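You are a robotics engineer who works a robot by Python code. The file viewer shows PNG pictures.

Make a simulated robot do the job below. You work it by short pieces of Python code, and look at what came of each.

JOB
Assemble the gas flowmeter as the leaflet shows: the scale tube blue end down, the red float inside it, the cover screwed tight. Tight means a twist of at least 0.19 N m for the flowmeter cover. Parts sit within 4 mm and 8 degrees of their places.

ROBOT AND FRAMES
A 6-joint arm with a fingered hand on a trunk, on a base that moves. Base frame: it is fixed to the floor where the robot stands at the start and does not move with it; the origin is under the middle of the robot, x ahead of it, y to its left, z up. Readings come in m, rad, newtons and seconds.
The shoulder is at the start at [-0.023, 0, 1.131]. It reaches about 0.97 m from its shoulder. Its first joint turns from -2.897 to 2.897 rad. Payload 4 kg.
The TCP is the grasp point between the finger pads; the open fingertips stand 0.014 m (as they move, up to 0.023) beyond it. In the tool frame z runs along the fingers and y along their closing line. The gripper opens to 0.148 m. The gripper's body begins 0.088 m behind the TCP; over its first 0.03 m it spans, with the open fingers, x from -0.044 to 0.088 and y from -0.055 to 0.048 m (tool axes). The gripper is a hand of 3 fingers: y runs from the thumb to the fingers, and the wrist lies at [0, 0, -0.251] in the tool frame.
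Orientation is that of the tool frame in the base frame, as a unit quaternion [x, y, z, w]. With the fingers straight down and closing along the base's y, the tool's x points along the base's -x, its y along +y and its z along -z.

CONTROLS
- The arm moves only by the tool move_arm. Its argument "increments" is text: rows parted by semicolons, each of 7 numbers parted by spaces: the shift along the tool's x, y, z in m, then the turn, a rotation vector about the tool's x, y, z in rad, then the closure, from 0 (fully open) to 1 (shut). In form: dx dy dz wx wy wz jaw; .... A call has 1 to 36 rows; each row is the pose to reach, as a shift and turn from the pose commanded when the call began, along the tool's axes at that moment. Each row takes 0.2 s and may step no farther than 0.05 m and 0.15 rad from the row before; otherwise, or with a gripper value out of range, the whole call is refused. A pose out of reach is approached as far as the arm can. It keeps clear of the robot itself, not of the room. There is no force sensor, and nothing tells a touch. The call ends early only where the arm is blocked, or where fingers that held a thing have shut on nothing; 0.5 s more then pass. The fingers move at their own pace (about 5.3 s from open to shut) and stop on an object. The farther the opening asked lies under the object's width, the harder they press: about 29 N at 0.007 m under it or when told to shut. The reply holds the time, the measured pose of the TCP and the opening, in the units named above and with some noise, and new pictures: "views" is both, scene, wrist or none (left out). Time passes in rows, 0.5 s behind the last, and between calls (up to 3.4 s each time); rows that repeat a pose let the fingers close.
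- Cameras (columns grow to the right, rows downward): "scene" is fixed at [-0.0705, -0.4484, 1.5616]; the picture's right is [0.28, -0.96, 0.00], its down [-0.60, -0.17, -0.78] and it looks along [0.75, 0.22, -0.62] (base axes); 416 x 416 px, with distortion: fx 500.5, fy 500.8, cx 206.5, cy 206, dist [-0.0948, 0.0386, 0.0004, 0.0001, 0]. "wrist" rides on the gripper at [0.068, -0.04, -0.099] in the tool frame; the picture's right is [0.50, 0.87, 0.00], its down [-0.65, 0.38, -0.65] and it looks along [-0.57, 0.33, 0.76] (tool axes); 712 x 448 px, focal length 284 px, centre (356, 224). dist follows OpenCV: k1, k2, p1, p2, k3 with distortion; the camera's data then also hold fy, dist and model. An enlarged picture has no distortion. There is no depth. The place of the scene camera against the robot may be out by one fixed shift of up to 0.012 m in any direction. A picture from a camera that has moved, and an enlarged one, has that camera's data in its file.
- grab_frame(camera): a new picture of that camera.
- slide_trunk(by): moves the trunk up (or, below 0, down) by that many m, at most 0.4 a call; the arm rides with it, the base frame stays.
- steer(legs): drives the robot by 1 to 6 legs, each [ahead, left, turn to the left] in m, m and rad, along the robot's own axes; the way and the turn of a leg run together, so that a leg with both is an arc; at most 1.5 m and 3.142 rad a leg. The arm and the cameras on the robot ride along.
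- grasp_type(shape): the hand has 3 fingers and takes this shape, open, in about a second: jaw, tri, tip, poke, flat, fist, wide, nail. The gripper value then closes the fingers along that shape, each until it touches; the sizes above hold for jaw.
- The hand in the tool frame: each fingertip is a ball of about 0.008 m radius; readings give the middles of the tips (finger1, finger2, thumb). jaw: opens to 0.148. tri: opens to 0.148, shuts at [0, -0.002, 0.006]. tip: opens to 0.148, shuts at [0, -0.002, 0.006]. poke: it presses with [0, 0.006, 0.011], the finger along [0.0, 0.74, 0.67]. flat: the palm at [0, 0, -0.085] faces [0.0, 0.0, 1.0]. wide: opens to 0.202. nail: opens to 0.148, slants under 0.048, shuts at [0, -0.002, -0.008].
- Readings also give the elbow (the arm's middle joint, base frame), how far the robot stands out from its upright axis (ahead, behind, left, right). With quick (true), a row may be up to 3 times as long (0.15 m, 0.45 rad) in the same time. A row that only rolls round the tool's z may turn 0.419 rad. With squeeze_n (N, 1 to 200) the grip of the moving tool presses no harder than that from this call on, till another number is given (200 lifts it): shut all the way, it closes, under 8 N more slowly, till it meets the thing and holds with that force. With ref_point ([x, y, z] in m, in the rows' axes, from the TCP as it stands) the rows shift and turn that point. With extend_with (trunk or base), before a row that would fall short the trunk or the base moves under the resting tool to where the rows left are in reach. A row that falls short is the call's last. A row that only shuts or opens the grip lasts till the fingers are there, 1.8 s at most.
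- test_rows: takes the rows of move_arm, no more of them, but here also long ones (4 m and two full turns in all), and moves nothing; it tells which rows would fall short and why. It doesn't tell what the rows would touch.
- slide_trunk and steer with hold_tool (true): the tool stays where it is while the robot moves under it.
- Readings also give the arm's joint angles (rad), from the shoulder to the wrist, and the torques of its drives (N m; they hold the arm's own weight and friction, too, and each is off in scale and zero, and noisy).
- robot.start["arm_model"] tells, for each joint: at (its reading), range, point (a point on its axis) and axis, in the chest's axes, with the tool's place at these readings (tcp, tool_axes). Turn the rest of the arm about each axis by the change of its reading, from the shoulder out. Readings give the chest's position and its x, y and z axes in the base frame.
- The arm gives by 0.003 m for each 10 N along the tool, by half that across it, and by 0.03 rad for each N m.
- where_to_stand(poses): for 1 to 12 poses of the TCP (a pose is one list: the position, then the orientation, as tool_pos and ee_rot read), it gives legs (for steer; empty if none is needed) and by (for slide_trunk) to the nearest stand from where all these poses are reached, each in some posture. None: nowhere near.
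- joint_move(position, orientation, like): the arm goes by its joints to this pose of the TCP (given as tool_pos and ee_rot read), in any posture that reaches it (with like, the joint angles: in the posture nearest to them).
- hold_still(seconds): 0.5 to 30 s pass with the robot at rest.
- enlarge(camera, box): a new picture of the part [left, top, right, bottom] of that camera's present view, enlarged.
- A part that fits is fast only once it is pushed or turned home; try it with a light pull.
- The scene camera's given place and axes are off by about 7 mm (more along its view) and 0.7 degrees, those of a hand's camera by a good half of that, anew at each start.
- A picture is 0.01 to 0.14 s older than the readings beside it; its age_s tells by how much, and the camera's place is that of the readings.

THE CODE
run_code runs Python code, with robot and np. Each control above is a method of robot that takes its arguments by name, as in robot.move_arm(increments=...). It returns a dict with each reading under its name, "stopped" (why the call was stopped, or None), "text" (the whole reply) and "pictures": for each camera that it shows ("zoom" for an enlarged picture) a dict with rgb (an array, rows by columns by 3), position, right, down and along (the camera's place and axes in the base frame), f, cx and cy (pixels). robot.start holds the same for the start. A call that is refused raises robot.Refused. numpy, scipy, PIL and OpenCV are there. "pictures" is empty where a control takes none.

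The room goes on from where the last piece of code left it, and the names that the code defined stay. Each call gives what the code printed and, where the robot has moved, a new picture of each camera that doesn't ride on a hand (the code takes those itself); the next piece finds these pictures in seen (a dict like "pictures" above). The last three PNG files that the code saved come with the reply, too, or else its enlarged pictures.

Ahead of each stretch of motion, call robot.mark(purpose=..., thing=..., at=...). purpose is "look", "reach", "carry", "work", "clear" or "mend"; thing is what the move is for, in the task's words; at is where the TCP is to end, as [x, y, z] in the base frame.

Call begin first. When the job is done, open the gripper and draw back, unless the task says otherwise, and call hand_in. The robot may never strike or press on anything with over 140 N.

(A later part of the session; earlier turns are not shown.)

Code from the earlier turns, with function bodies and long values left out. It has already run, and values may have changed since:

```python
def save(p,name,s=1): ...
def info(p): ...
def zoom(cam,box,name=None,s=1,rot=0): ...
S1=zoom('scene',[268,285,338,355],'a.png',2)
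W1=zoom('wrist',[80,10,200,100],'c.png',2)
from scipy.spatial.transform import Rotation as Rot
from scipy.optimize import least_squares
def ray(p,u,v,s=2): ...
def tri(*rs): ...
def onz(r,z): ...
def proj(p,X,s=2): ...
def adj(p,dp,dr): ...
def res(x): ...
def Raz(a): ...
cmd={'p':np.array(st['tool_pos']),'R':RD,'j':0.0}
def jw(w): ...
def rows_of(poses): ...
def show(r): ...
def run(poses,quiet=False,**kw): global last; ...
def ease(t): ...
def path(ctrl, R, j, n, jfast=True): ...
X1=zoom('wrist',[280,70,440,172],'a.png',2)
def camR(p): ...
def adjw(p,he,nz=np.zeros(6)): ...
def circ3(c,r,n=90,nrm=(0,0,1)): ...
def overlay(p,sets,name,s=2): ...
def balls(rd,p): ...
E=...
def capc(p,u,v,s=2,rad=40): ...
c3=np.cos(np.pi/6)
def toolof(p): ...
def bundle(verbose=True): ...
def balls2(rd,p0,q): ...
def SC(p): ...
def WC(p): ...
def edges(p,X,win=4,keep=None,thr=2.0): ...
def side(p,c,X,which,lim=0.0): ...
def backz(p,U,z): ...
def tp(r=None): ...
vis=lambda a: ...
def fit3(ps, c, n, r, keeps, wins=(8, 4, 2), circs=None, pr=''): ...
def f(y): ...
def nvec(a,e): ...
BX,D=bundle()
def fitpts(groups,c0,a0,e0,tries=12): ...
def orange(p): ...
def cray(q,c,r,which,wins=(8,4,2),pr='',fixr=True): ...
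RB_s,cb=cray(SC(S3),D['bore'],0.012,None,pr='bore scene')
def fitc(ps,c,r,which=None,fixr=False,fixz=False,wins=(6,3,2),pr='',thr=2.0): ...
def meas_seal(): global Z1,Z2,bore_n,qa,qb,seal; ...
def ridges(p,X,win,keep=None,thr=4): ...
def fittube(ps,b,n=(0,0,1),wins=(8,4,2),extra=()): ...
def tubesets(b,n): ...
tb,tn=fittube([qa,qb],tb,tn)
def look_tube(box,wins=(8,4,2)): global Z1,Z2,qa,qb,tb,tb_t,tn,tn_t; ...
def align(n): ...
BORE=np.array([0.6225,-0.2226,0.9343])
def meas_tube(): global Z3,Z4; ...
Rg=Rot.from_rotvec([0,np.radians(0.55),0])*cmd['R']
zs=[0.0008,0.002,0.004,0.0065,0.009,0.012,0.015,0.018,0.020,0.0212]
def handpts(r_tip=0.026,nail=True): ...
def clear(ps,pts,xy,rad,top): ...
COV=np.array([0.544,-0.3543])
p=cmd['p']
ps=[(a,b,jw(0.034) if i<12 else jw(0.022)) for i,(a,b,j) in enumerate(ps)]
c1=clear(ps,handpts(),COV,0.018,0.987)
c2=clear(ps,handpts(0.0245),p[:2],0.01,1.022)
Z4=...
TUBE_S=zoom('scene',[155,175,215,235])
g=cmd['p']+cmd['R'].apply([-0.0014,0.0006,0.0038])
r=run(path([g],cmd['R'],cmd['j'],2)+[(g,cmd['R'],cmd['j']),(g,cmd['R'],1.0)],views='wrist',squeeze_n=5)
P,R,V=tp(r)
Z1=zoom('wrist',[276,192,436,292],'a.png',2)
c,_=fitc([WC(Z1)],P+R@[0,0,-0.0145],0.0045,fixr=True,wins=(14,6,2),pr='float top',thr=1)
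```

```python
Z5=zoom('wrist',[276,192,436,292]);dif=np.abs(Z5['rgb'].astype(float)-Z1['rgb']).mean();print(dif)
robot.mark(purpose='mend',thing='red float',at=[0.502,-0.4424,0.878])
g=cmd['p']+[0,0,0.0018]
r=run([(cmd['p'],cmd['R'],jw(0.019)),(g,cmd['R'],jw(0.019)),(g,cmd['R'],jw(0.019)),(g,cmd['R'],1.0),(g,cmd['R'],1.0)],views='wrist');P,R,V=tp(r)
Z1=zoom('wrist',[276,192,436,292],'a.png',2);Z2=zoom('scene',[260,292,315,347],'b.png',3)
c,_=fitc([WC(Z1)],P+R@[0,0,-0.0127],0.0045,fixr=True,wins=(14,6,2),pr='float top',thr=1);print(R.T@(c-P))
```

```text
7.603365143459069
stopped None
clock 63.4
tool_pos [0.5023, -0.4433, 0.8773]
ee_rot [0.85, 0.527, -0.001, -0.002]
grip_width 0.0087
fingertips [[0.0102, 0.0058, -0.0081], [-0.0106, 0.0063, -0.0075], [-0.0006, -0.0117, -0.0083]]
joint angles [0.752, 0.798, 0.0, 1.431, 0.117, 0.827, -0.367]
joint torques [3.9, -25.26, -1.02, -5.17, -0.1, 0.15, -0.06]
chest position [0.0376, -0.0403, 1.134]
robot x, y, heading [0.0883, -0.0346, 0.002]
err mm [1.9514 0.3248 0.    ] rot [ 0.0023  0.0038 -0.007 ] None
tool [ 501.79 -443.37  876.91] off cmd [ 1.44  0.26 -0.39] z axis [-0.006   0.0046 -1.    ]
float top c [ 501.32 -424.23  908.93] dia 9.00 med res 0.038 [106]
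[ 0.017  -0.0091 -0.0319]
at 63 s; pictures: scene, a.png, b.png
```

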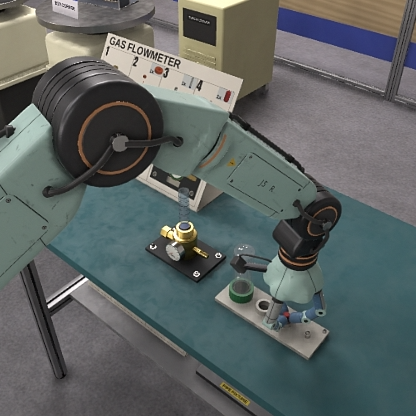

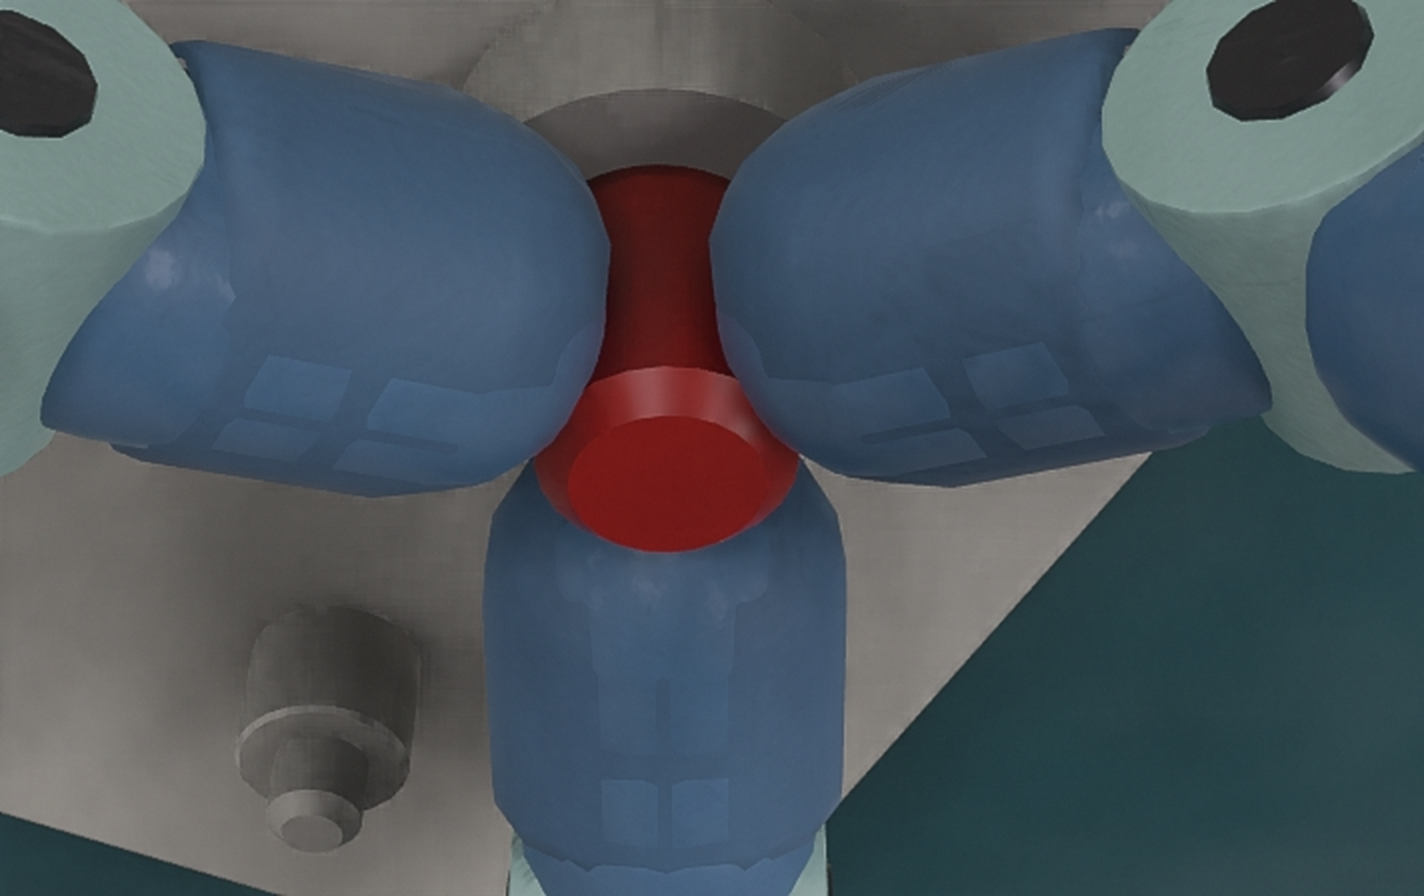

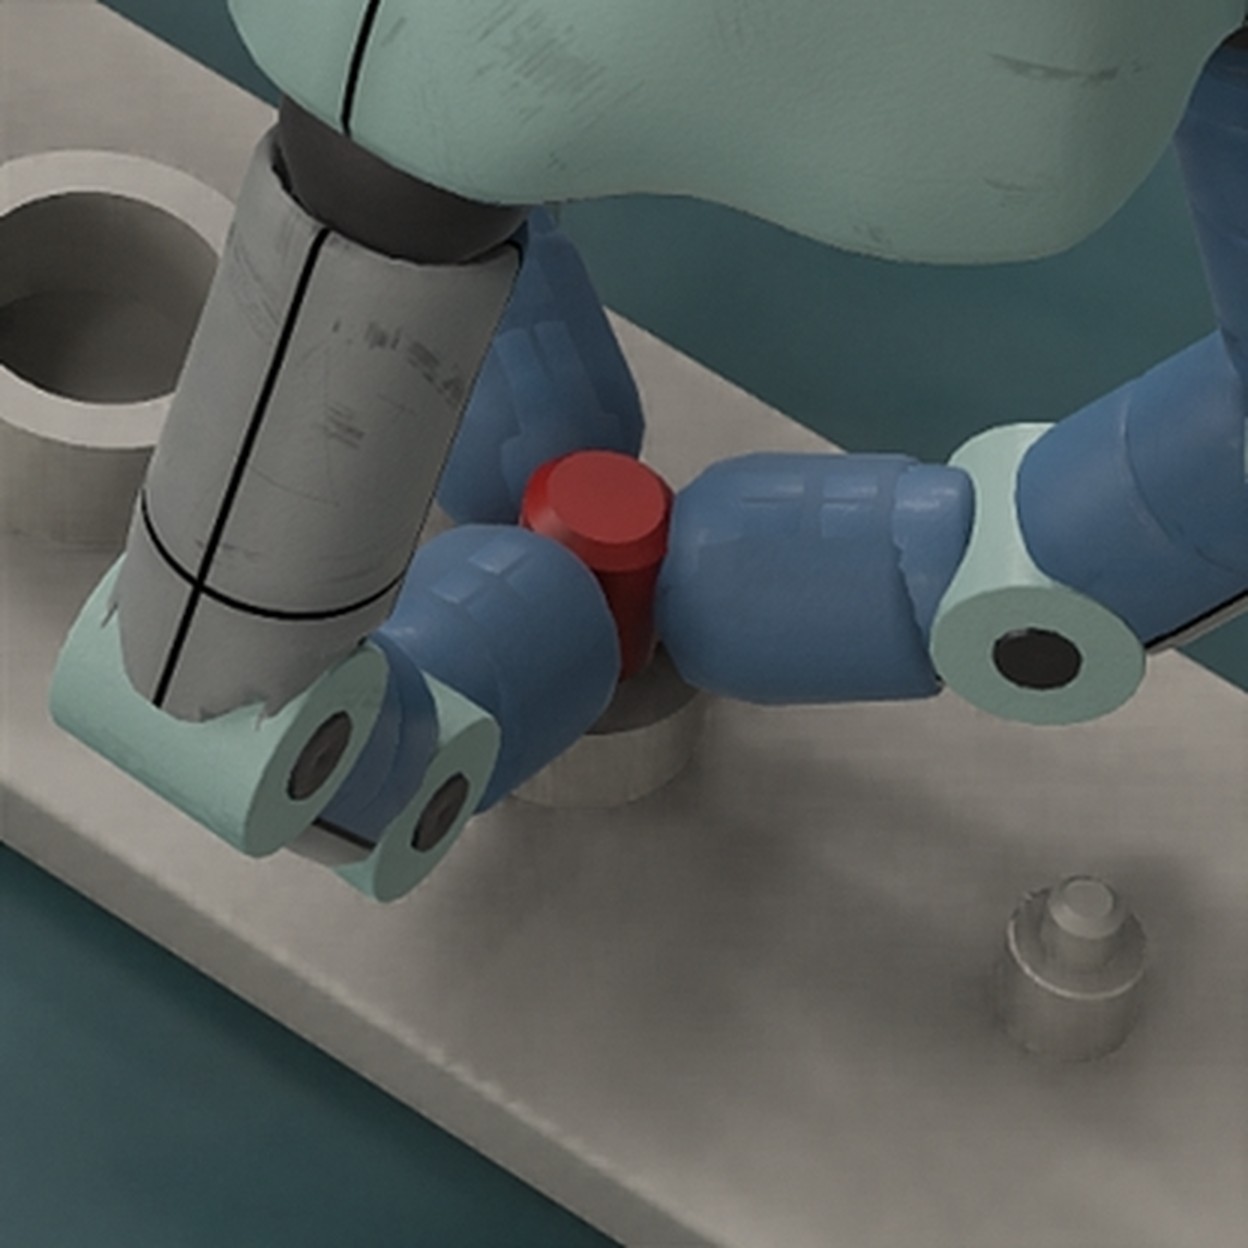

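```python
robot.mark(purpose='carry',thing='red float',at=[0.6222,-0.2218,1.023])
def red(p):
    a=np.asarray(p['rgb']).astype(float);return (a[...,0]>2.2*a[...,1])&(a[...,0]>2.2*a[...,2])&(a[...,0]>60)
def topc(p):
    m=red(p);m[:190]=0;ys,xs=np.nonzero(m);return np.array([xs.mean(),ys.max()])
t0=topc(Z1);t1=topc(zoom('wrist',[276,192,436,292]))
r=run(path([cmd['p']+[0,0,0.004]],cmd['R'],1.0,2),quiet=True)
t2=topc(zoom('wrist',[276,192,436,292]));print(t0,t1,t2,r['grip_width'])
if np.abs(t2-t0).max()<6 and r['stopped'] is None:
    r=run(path([cmd['p']+[0,0,0.010]],cmd['R'],1.0,3))
P,R,V=tp()
Z1=zoom('wrist',[276,172,436,272],'a.png',2);Z2=zoom('scene',[260,287,315,342],'b.png',3);print(topc(zoom('wrist',[276,192,436,292])))
```

```text
err mm [ 0.6514 -0.8752  1.6   ] rot [ 0.0023  0.0038 -0.007 ] None
[331.6695 275.    ] [331.6683 275.    ] [331.7295 275.    ] 0.0088
stopped None
clock 65.0
tool_pos [0.5029, -0.4438, 0.8928]
ee_rot [0.85, 0.527, -0.001, -0.002]
grip_width 0.0088
fingertips [[0.0102, 0.0058, -0.0081], [-0.0111, 0.006, -0.0086], [-0.0004, -0.0121, -0.0087]]
joint angles [0.756, 0.775, 0.0, 1.426, 0.113, 0.855, -0.365]
joint torques [4.12, -24.54, -0.9, -5.53, -0.09, 0.27, -0.08]
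chest position [0.0376, -0.0403, 1.134]
robot x, y, heading [0.0883, -0.0346, 0.002]
err mm [ 2.5514 -0.1752  1.5   ] rot [ 0.0023  0.0038 -0.007 ] None
tool [ 503.15 -444.61  892.56] off cmd [ 2.8  -0.99  1.26] z axis [-0.0039  0.0041 -1.    ]
[331.5478 275.    ]
at 65 s; pictures: scene, a.png, b.png
```

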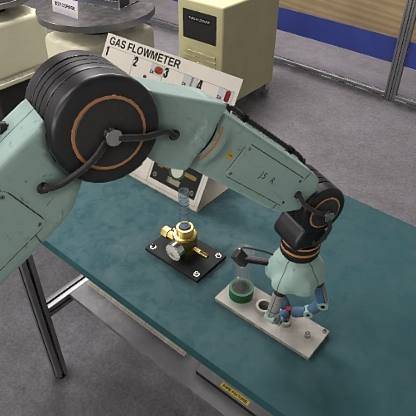

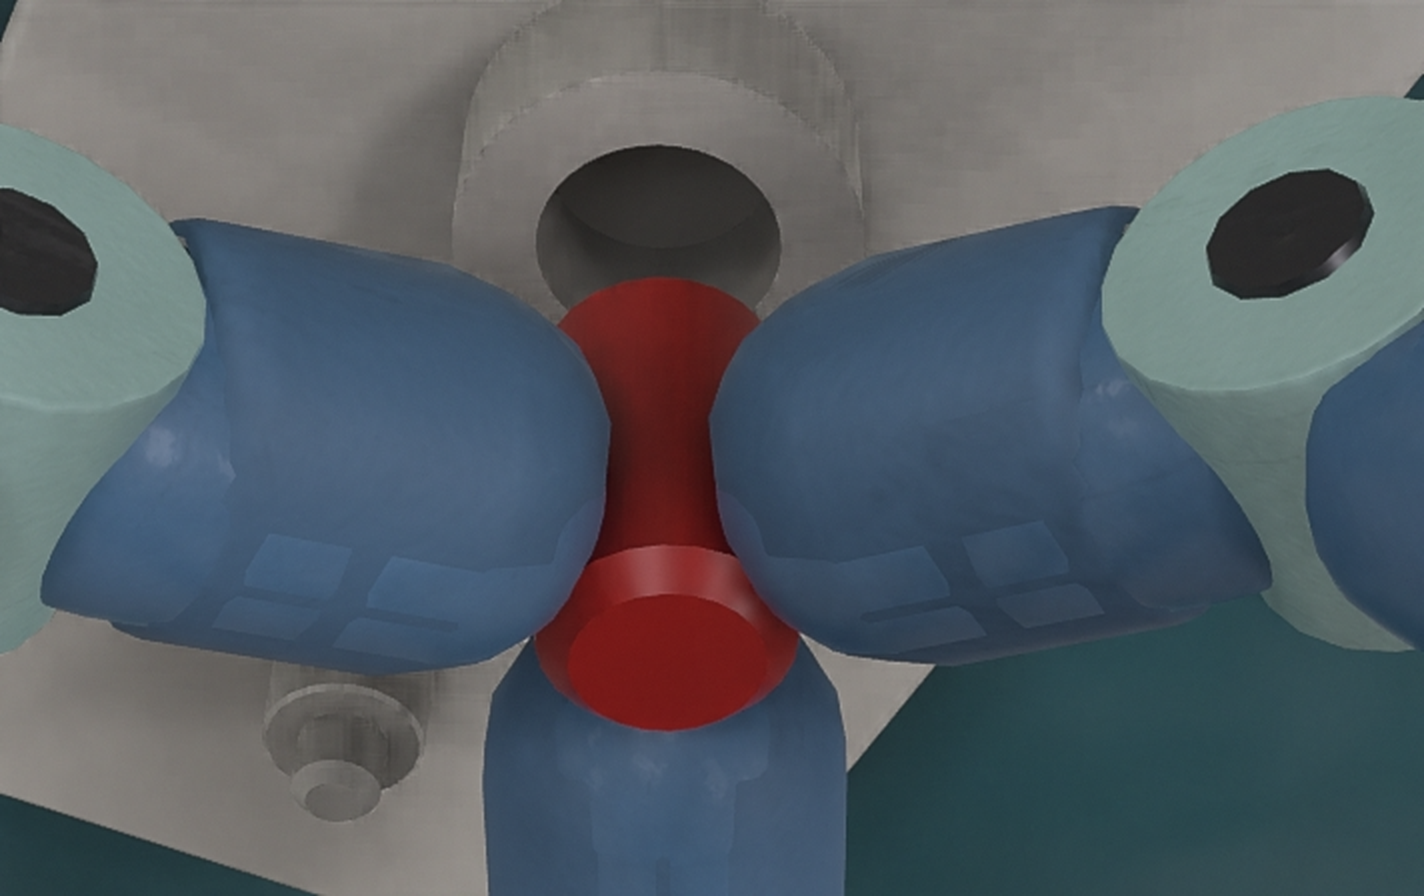

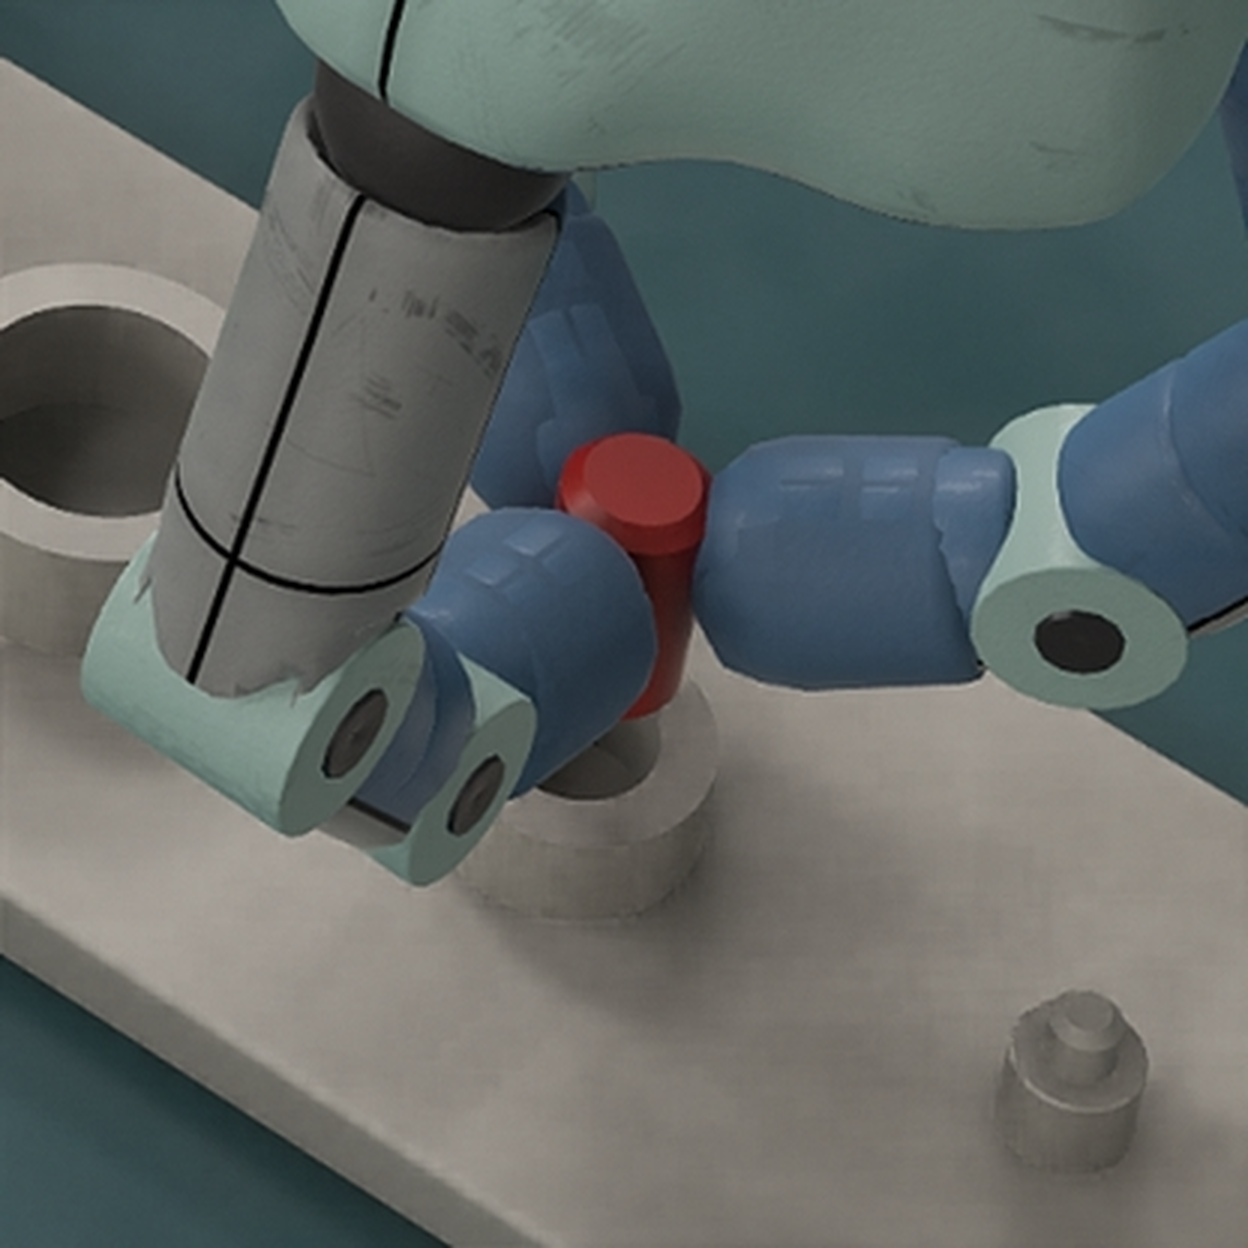

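```python
q=SC(TUBE_S);RT_s,ct=cray(q,np.array([0.6222,-0.222,1.0215]),0.01,'far',wins=(5,3,2),pr='tube top scene')
p=cmd['p'];g=np.array([0.6222,-0.2219,1.036])-[0.002,-0.0004,0.0006]
Rg=Rot.from_rotvec([-0.015,-0.004,0])*Raz(80)
ps=path([p+[0,0,0.06],p+[-0.005,-0.005,0.14],[0.51,-0.44,1.07],[0.60,-0.26,1.09],g+[0,0,0.06],g+[0,0,0.03],g],Rg,1.0,26)
c1=clear(ps,handpts(0.012),COV,0.018,0.987);c2=clear(ps,handpts(0.012),g[:2],0.01,1.022);print(c1.min(),c2.min())
if c1.min()>0.012:
    r=run(ps,views='wrist');P,R,V=tp(r)
    Z1=zoom('wrist',[266,160,446,273],'a.png',2);Z2=zoom('scene',[155,152,215,212],'b.png',3)
```

```text
tube top scene c [ 621.65 -222.1  1021.5 ] dia 20.00 med res 0.015 [80]
0.018423609499561344 0.013346633067332468
stopped None
clock 70.5
tool_pos [0.6216, -0.2226, 1.0367]
ee_rot [0.906, 0.423, -0.002, 0.006]
grip_width 0.0088
fingertips [[0.0102, 0.0058, -0.0081], [-0.0111, 0.006, -0.0086], [-0.0004, -0.0121, -0.0087]]
joint angles [0.328, 0.524, 0.0, 1.393, 0.035, 1.1, 0.356]
joint torques [2.69, -23.21, -0.83, -5.96, -0.08, 0.1, -0.09]
chest position [0.0376, -0.0403, 1.134]
robot x, y, heading [0.0883, -0.0346, 0.002]
err mm [ 1.4 -1.1  1.3] rot [0.0024 0.0026 0.0009] None
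tool [ 621.7  -221.62 1035.03] off cmd [ 1.5  -0.12 -0.37] z axis [ 0.0022 -0.0109 -0.9999]
at 71 s; pictures: scene, a.png, b.png
```

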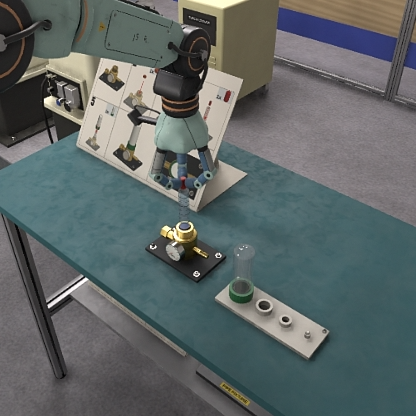

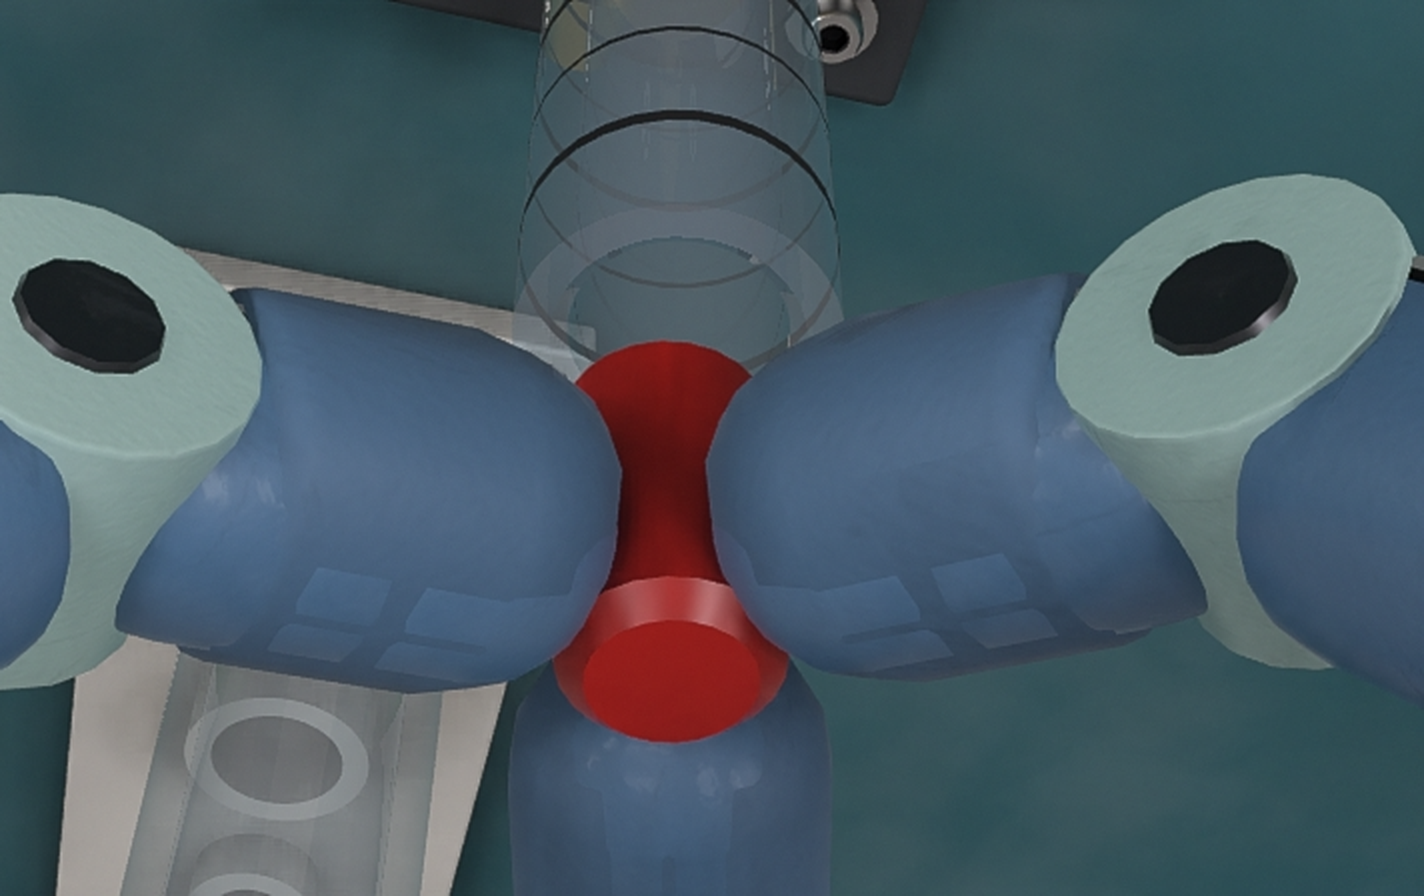

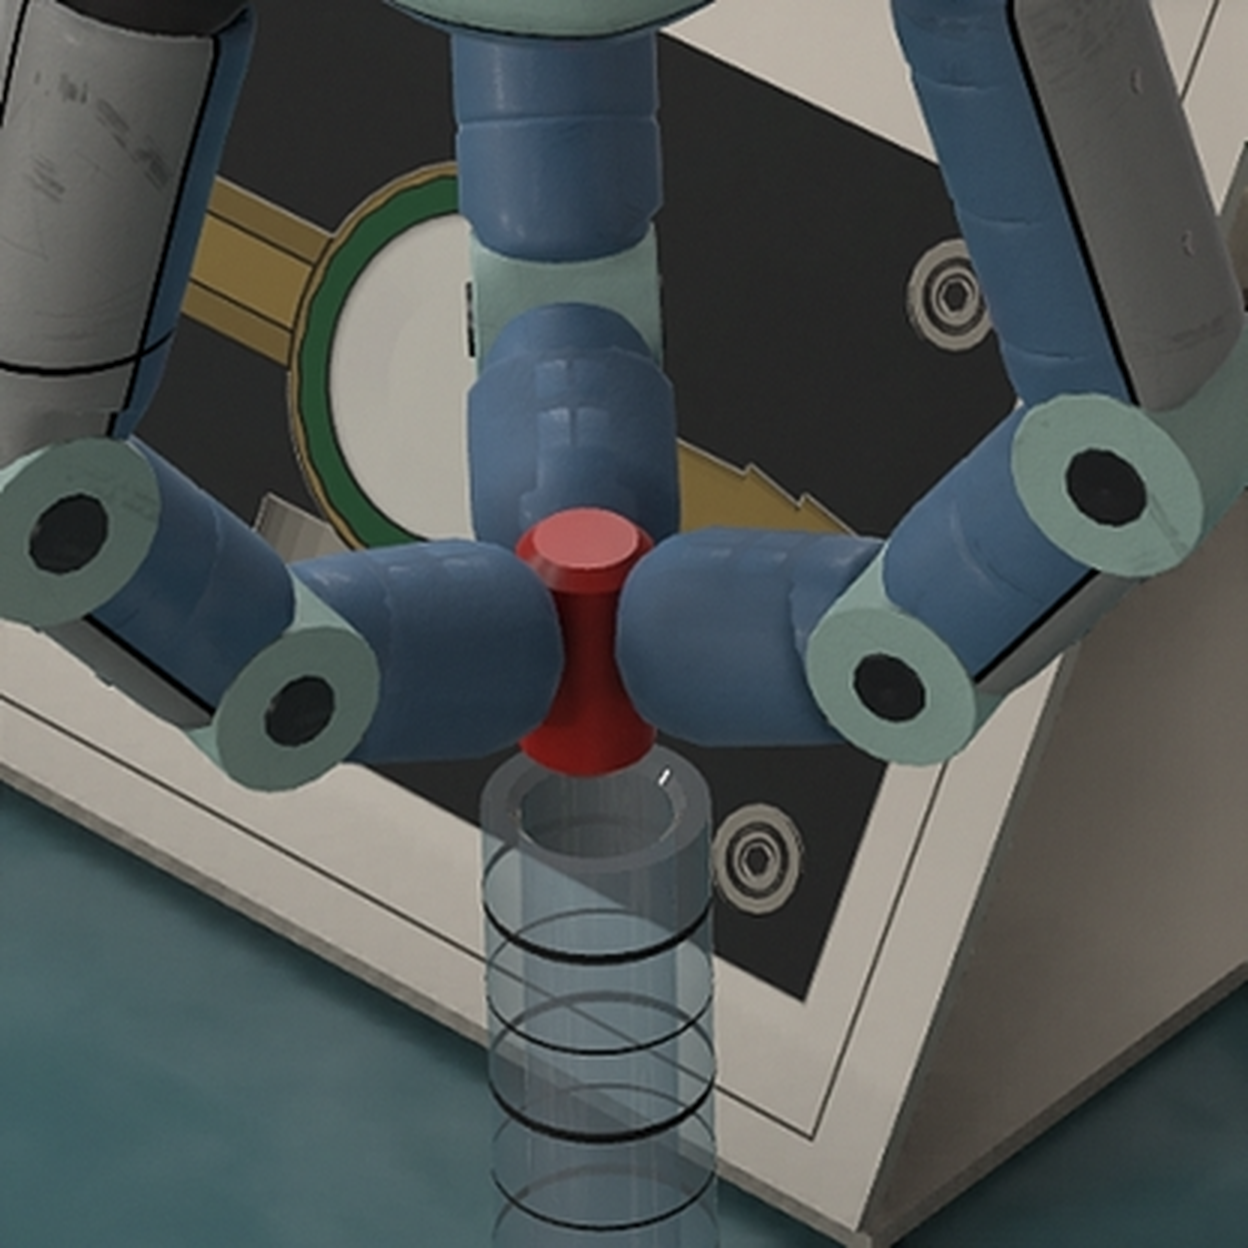

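```python
def rray(q,c,wins=(12,5,2),lim=0.2):
    c=np.array(c,float)
    for win in wins:
        X=circ3(c,0.0101,120);U=ridges(q,X,win,side(q,c,X,'near',lim));B=backz(q,U,c[2])[:,:2]
        s=least_squares(lambda z:(np.linalg.norm(B-c[:2]-z/1000,axis=1)-0.0101)*1000,[0,0],loss='soft_l1',f_scale=0.05);c[:2]+=s.x/1000
    print('ring',np.round(c*1000,2),np.median(abs(s.fun)).round(3),len(U));d=c-q['position'];return (q['position'],d/np.linalg.norm(d)),c
qa,qb=WC(Z1),SC(Z2)
r1,k1=rray(qa,onz(ray(qa,679,250),1.012));RR_s,k2=rray(qb,onz(ray(qb,598,890,3),1.012))
ring,e=tri(r1,RR_s);print('ring',ring,e)
r1,f1=cray(qa,onz(ray(qa,672,682),1.05),0.0045,None,wins=(4,2),pr='top w');r2,f2=cray(qb,onz(ray(qb,587,539,3),1.05),0.0045,None,wins=(3,2),pr='top s')
ftop,e=tri(r1,r2);print('top',ftop,e)
r1,g1=cray(qa,onz(ray(qa,666,426),1.031),0.006,lambda a:abs(a)<52,wins=(6,3,2),pr='bot w');r2,g2=cray(qb,onz(ray(qb,587,735,3),1.031),0.006,lambda a:abs(a)<75,wins=(3,2),pr='bot s')
fbot,e=tri(r1,r2);print('bot',fbot,e)
print('axis',(ftop-fbot)*1000,'bot-ring',(fbot-ring)*1000,'in tool',R.T@(ftop-P),R.T@(fbot-P));ftop_t=R.T@(ftop-P)
overlay(qa,[circ3(k1,.0101),circ3(f1,.0045),circ3(g1,.006),circ3(k1+[0,0,.0095],.0075),circ3(k1+[0,0,.0085],.0065)],'a.png');overlay(qb,[circ3(k2,.0101),circ3(f2,.0045),circ3(g2,.006)],'b.png',3)
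```

```text
ring [ 622.18 -221.32 1012.  ] 0.014 50
ring [ 621.83 -222.06 1012.  ] 0.035 50
ring [ 0.6222 -0.2218  1.0116] [0.0002, 0.0002]
top w c [ 622.05 -220.72 1050.  ] dia 9.00 med res 0.035 [134]
top s c [ 621.57 -221.85 1050.  ] dia 9.00 med res 0.065 [158]
top [ 0.622  -0.2215  1.0494] [0.0002, 0.0002]
bot w c [ 621.84 -219.64 1031.  ] dia 12.00 med res 0.017 [46]
bot s c [ 619.28 -222.3  1031.  ] dia 12.00 med res 0.050 [66]
bot [ 0.6216 -0.2214  1.029 ] [0.0001, 0.0001]
axis [ 0.4442 -0.1313 20.4094] bot-ring [-0.6051  0.3962 17.4778] in tool [ 0.0002  0.0003 -0.0144] [ 0.0002 -0.0003  0.006 ]
at 71 s; pictures: a.png, b.png
```

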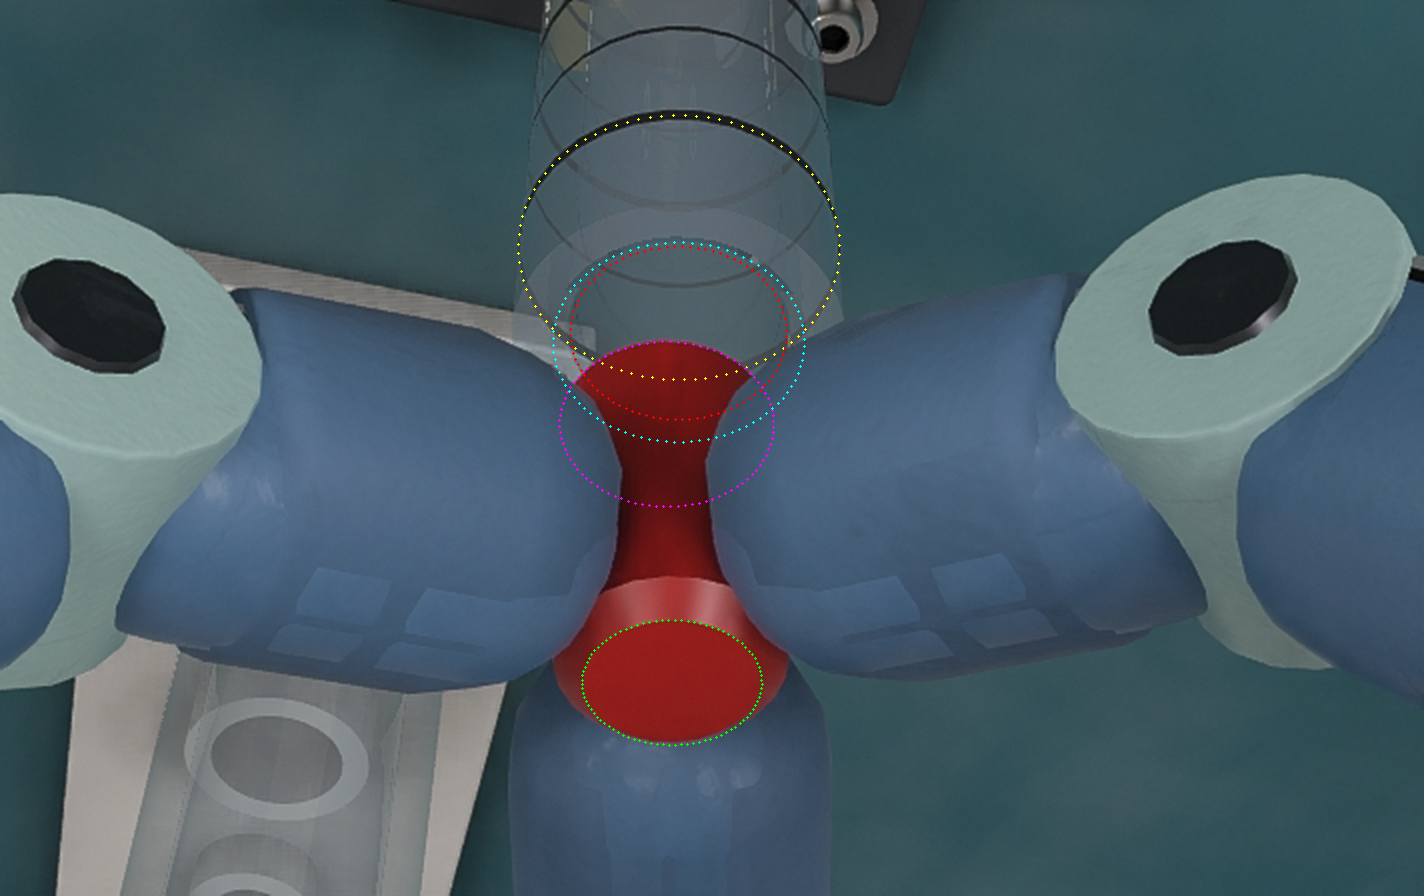

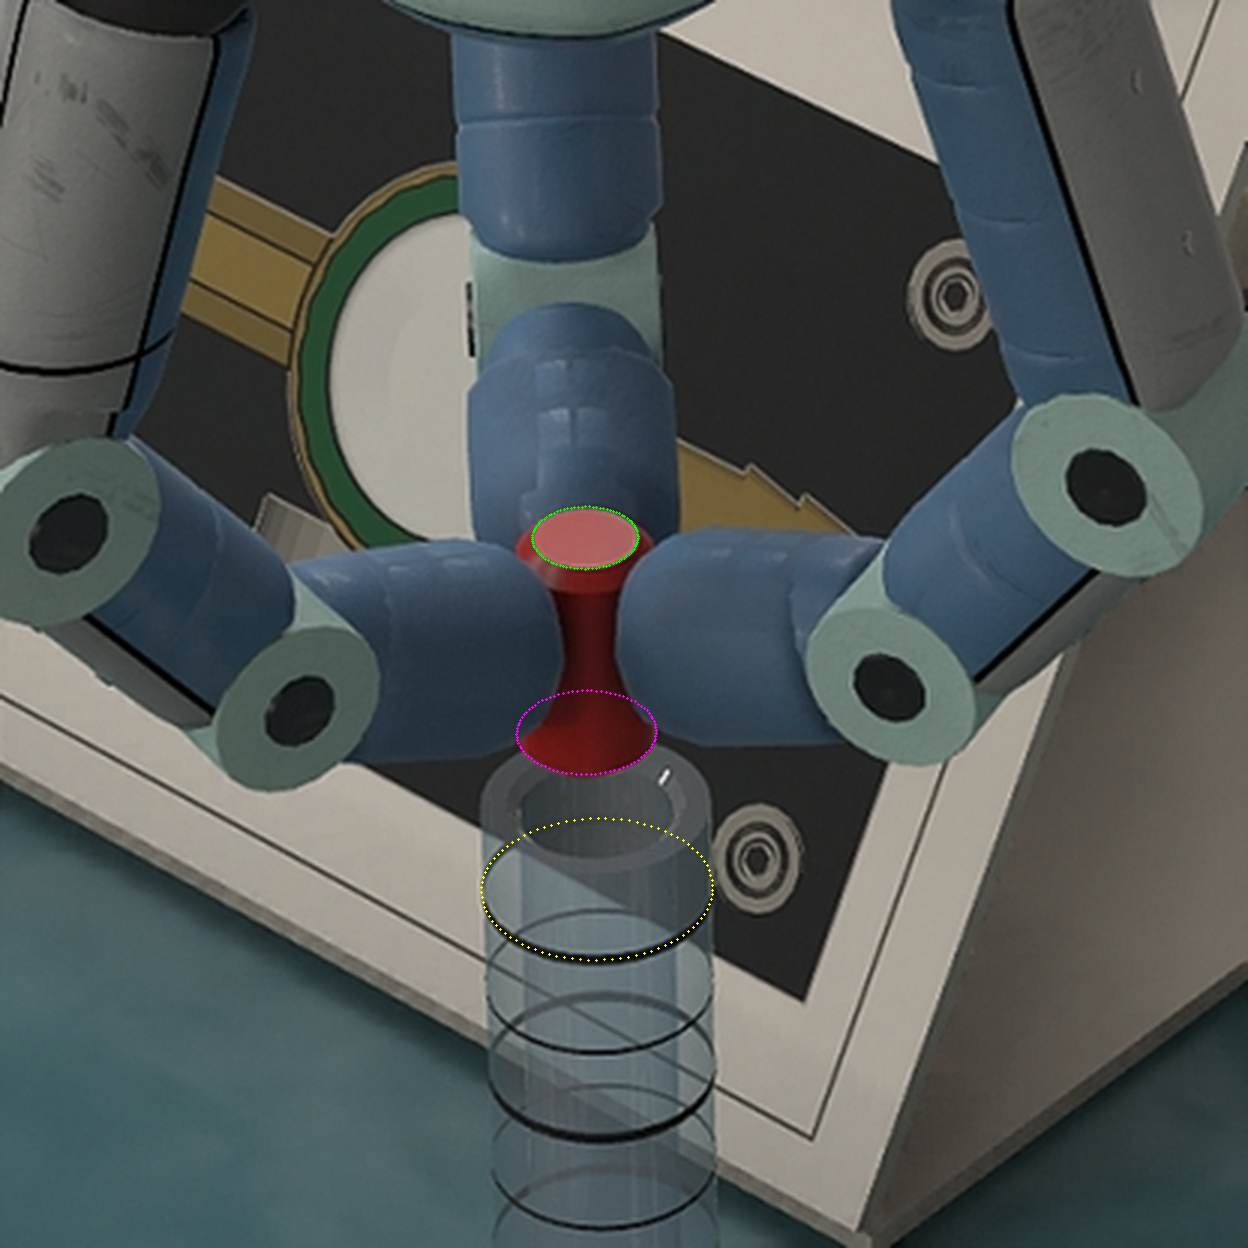

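```python
g=cmd['p']+[0.0005,-0.0004,-0.0128]
r=run(path([g+[0,0,0.010],g],cmd['R'],1.0,6),views='wrist');P,R,V=tp(r)
Z1=zoom('wrist',[266,160,446,273],'a.png',2);Z2=zoom('scene',[155,152,215,212],'b.png',3)
qa,qb=WC(Z1),SC(Z2)
r1,k1=rray(qa,ring);r2,k2=rray(qb,ring,(5,2));ring2,e=tri(r1,r2)
r1,f1=cray(qa,P+R@ftop_t,0.0045,None,wins=(4,2));r2,f2=cray(qb,P+R@ftop_t,0.0045,None,wins=(4,2));ft2,e=tri(r1,r2);print((ft2-ring2)*1000,(ring2-ring)*1000)
```

```text
stopped None
clock 71.9
tool_pos [0.6218, -0.2209, 1.0229]
ee_rot [0.906, 0.423, -0.002, 0.006]
grip_width 0.0088
fingertips [[0.0102, 0.0058, -0.0081], [-0.0111, 0.006, -0.0086], [-0.0004, -0.0121, -0.0087]]
joint angles [0.326, 0.538, 0.0, 1.403, 0.035, 1.075, 0.358]
joint torques [2.73, -23.47, -0.96, -6.11, -0.09, 0.07, -0.07]
chest position [0.0376, -0.0403, 1.134]
robot x, y, heading [0.0883, -0.0346, 0.002]
err mm [1.1 1.  0.3] rot [0.0024 0.0026 0.0009] None
tool [ 621.95 -221.49 1021.91] off cmd [ 1.25  0.41 -0.69] z axis [ 0.0025 -0.0108 -0.9999]
ring [ 621.59 -221.3  1011.55] 0.023 47
ring [ 622.36 -221.87 1011.55] 0.037 50
 c [ 622.16 -221.19 1036.32] dia 9.00 med res 0.043 [154]
 c [ 624.11 -221.04 1036.32] dia 9.00 med res 0.060 [156]
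[ 0.7489  0.5626 25.3894] [-0.3821  0.1042  0.054 ]
at 72 s; pictures: scene, a.png, b.png
```

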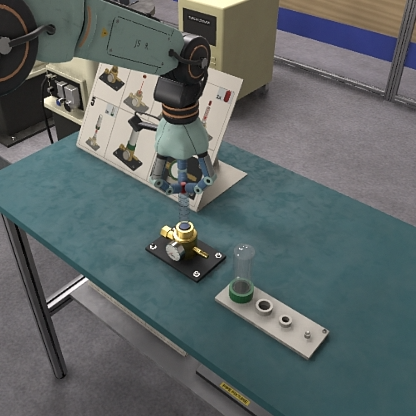

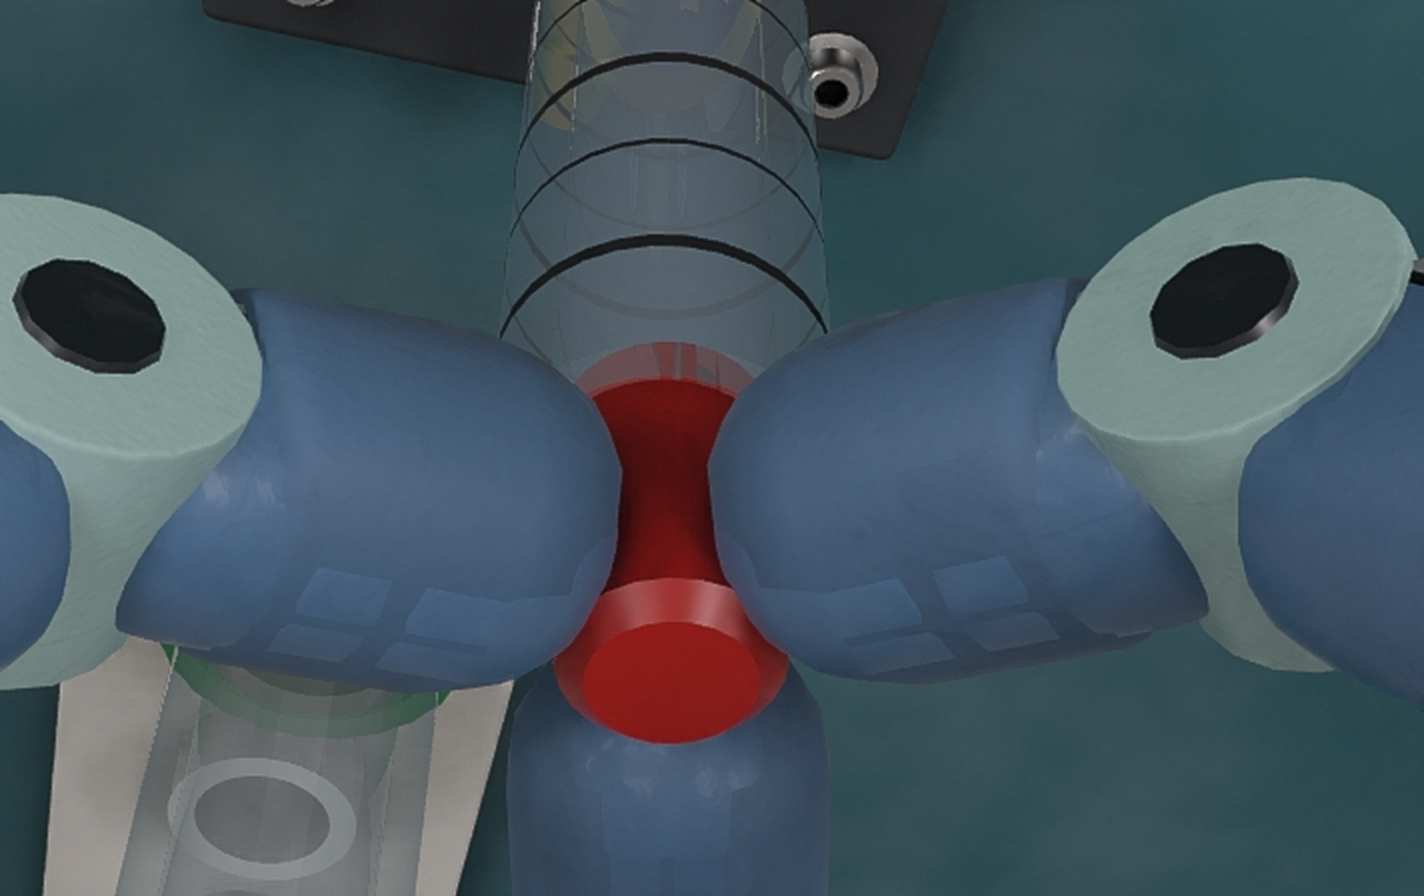

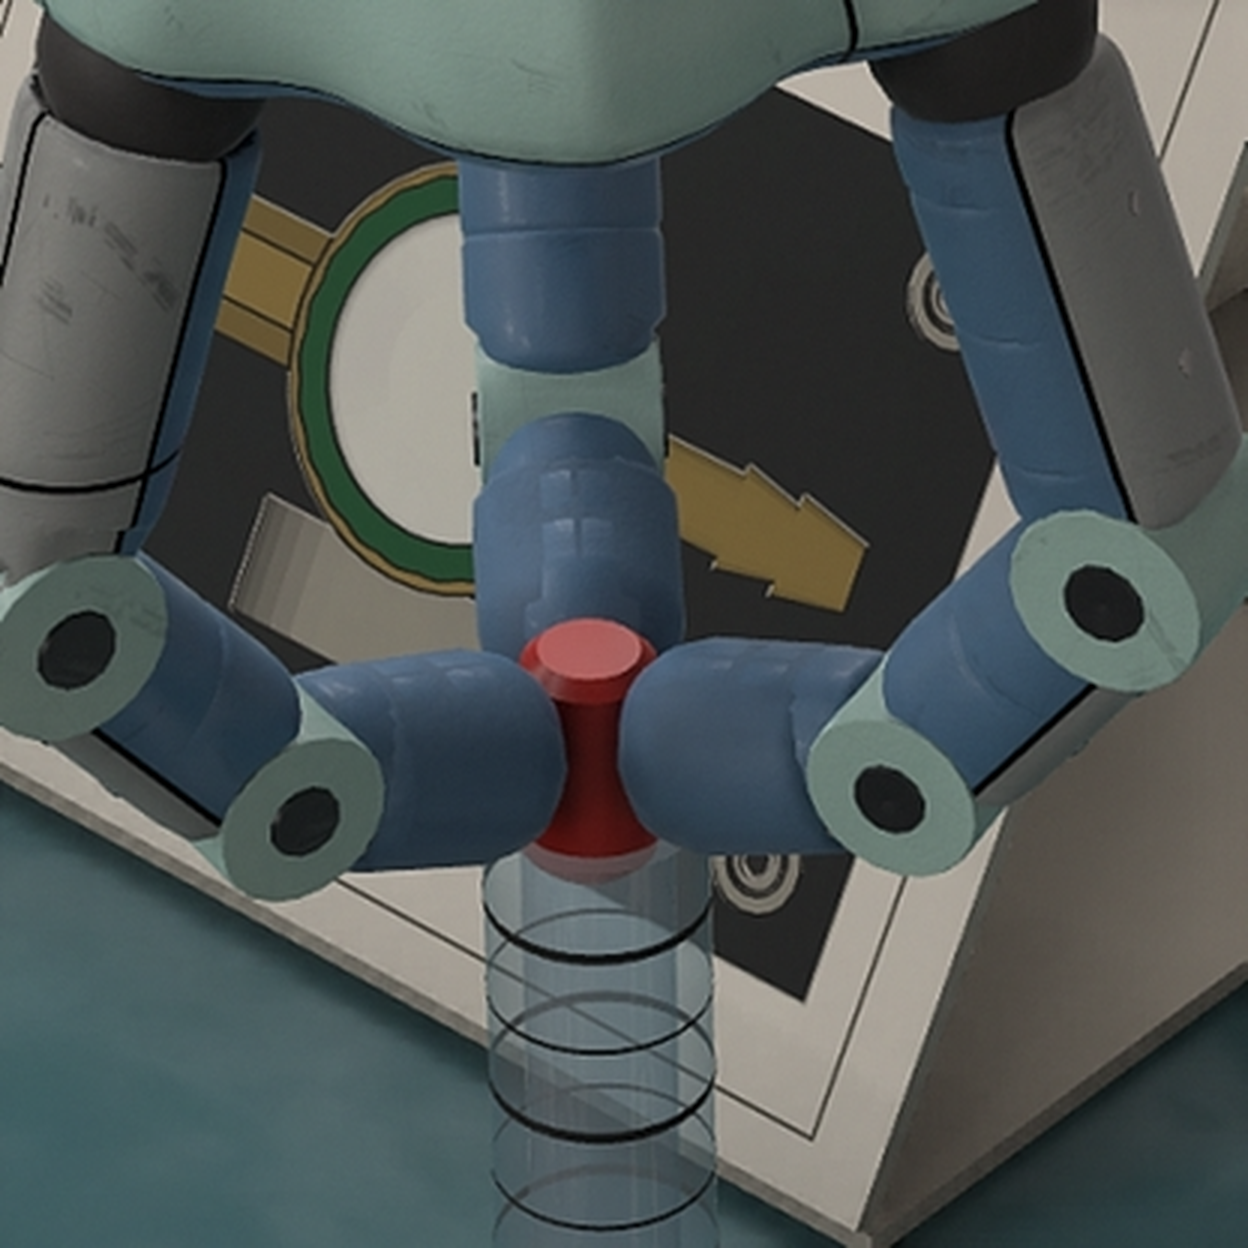

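```python
robot.mark(purpose='clear',thing='red float',at=[0.622,-0.2215,1.023])
r=run([(cmd['p'],cmd['R'],jw(0.030))],views='wrist');P,R,V=tp(r)
Z1=zoom('wrist',[216,70,496,246],'a.png',2);Z2=zoom('scene',[155,178,215,238]);q=SC(Z2)
overlay(q,[circ3(cb+[0,0,0.024],0.0045,40),circ3(cb+[0,0,0.002],0.01,60)],'b.png',3)
```

```text
stopped None
clock 73.1
tool_pos [0.622, -0.2209, 1.0232]
ee_rot [0.906, 0.423, -0.001, 0.007]
grip_width 0.029
fingertips [[0.0207, 0.0112, -0.0085], [-0.0195, 0.0122, -0.0079], [0.0004, -0.0226, -0.0084]]
joint angles [0.326, 0.538, 0.0, 1.403, 0.035, 1.075, 0.358]
joint torques [2.8, -22.97, -0.93, -6.18, -0.09, 0.13, -0.03]
chest position [0.0376, -0.0403, 1.134]
robot x, y, heading [0.0883, -0.0346, 0.002]
err mm [1.3 1.  0.6] rot [ 0.0015 -0.0001  0.001 ] None
tool [ 622.02 -221.51 1022.12] off cmd [ 1.32  0.39 -0.48] z axis [ 0.0031 -0.011  -0.9999]
at 73 s; pictures: scene, a.png, b.png
```

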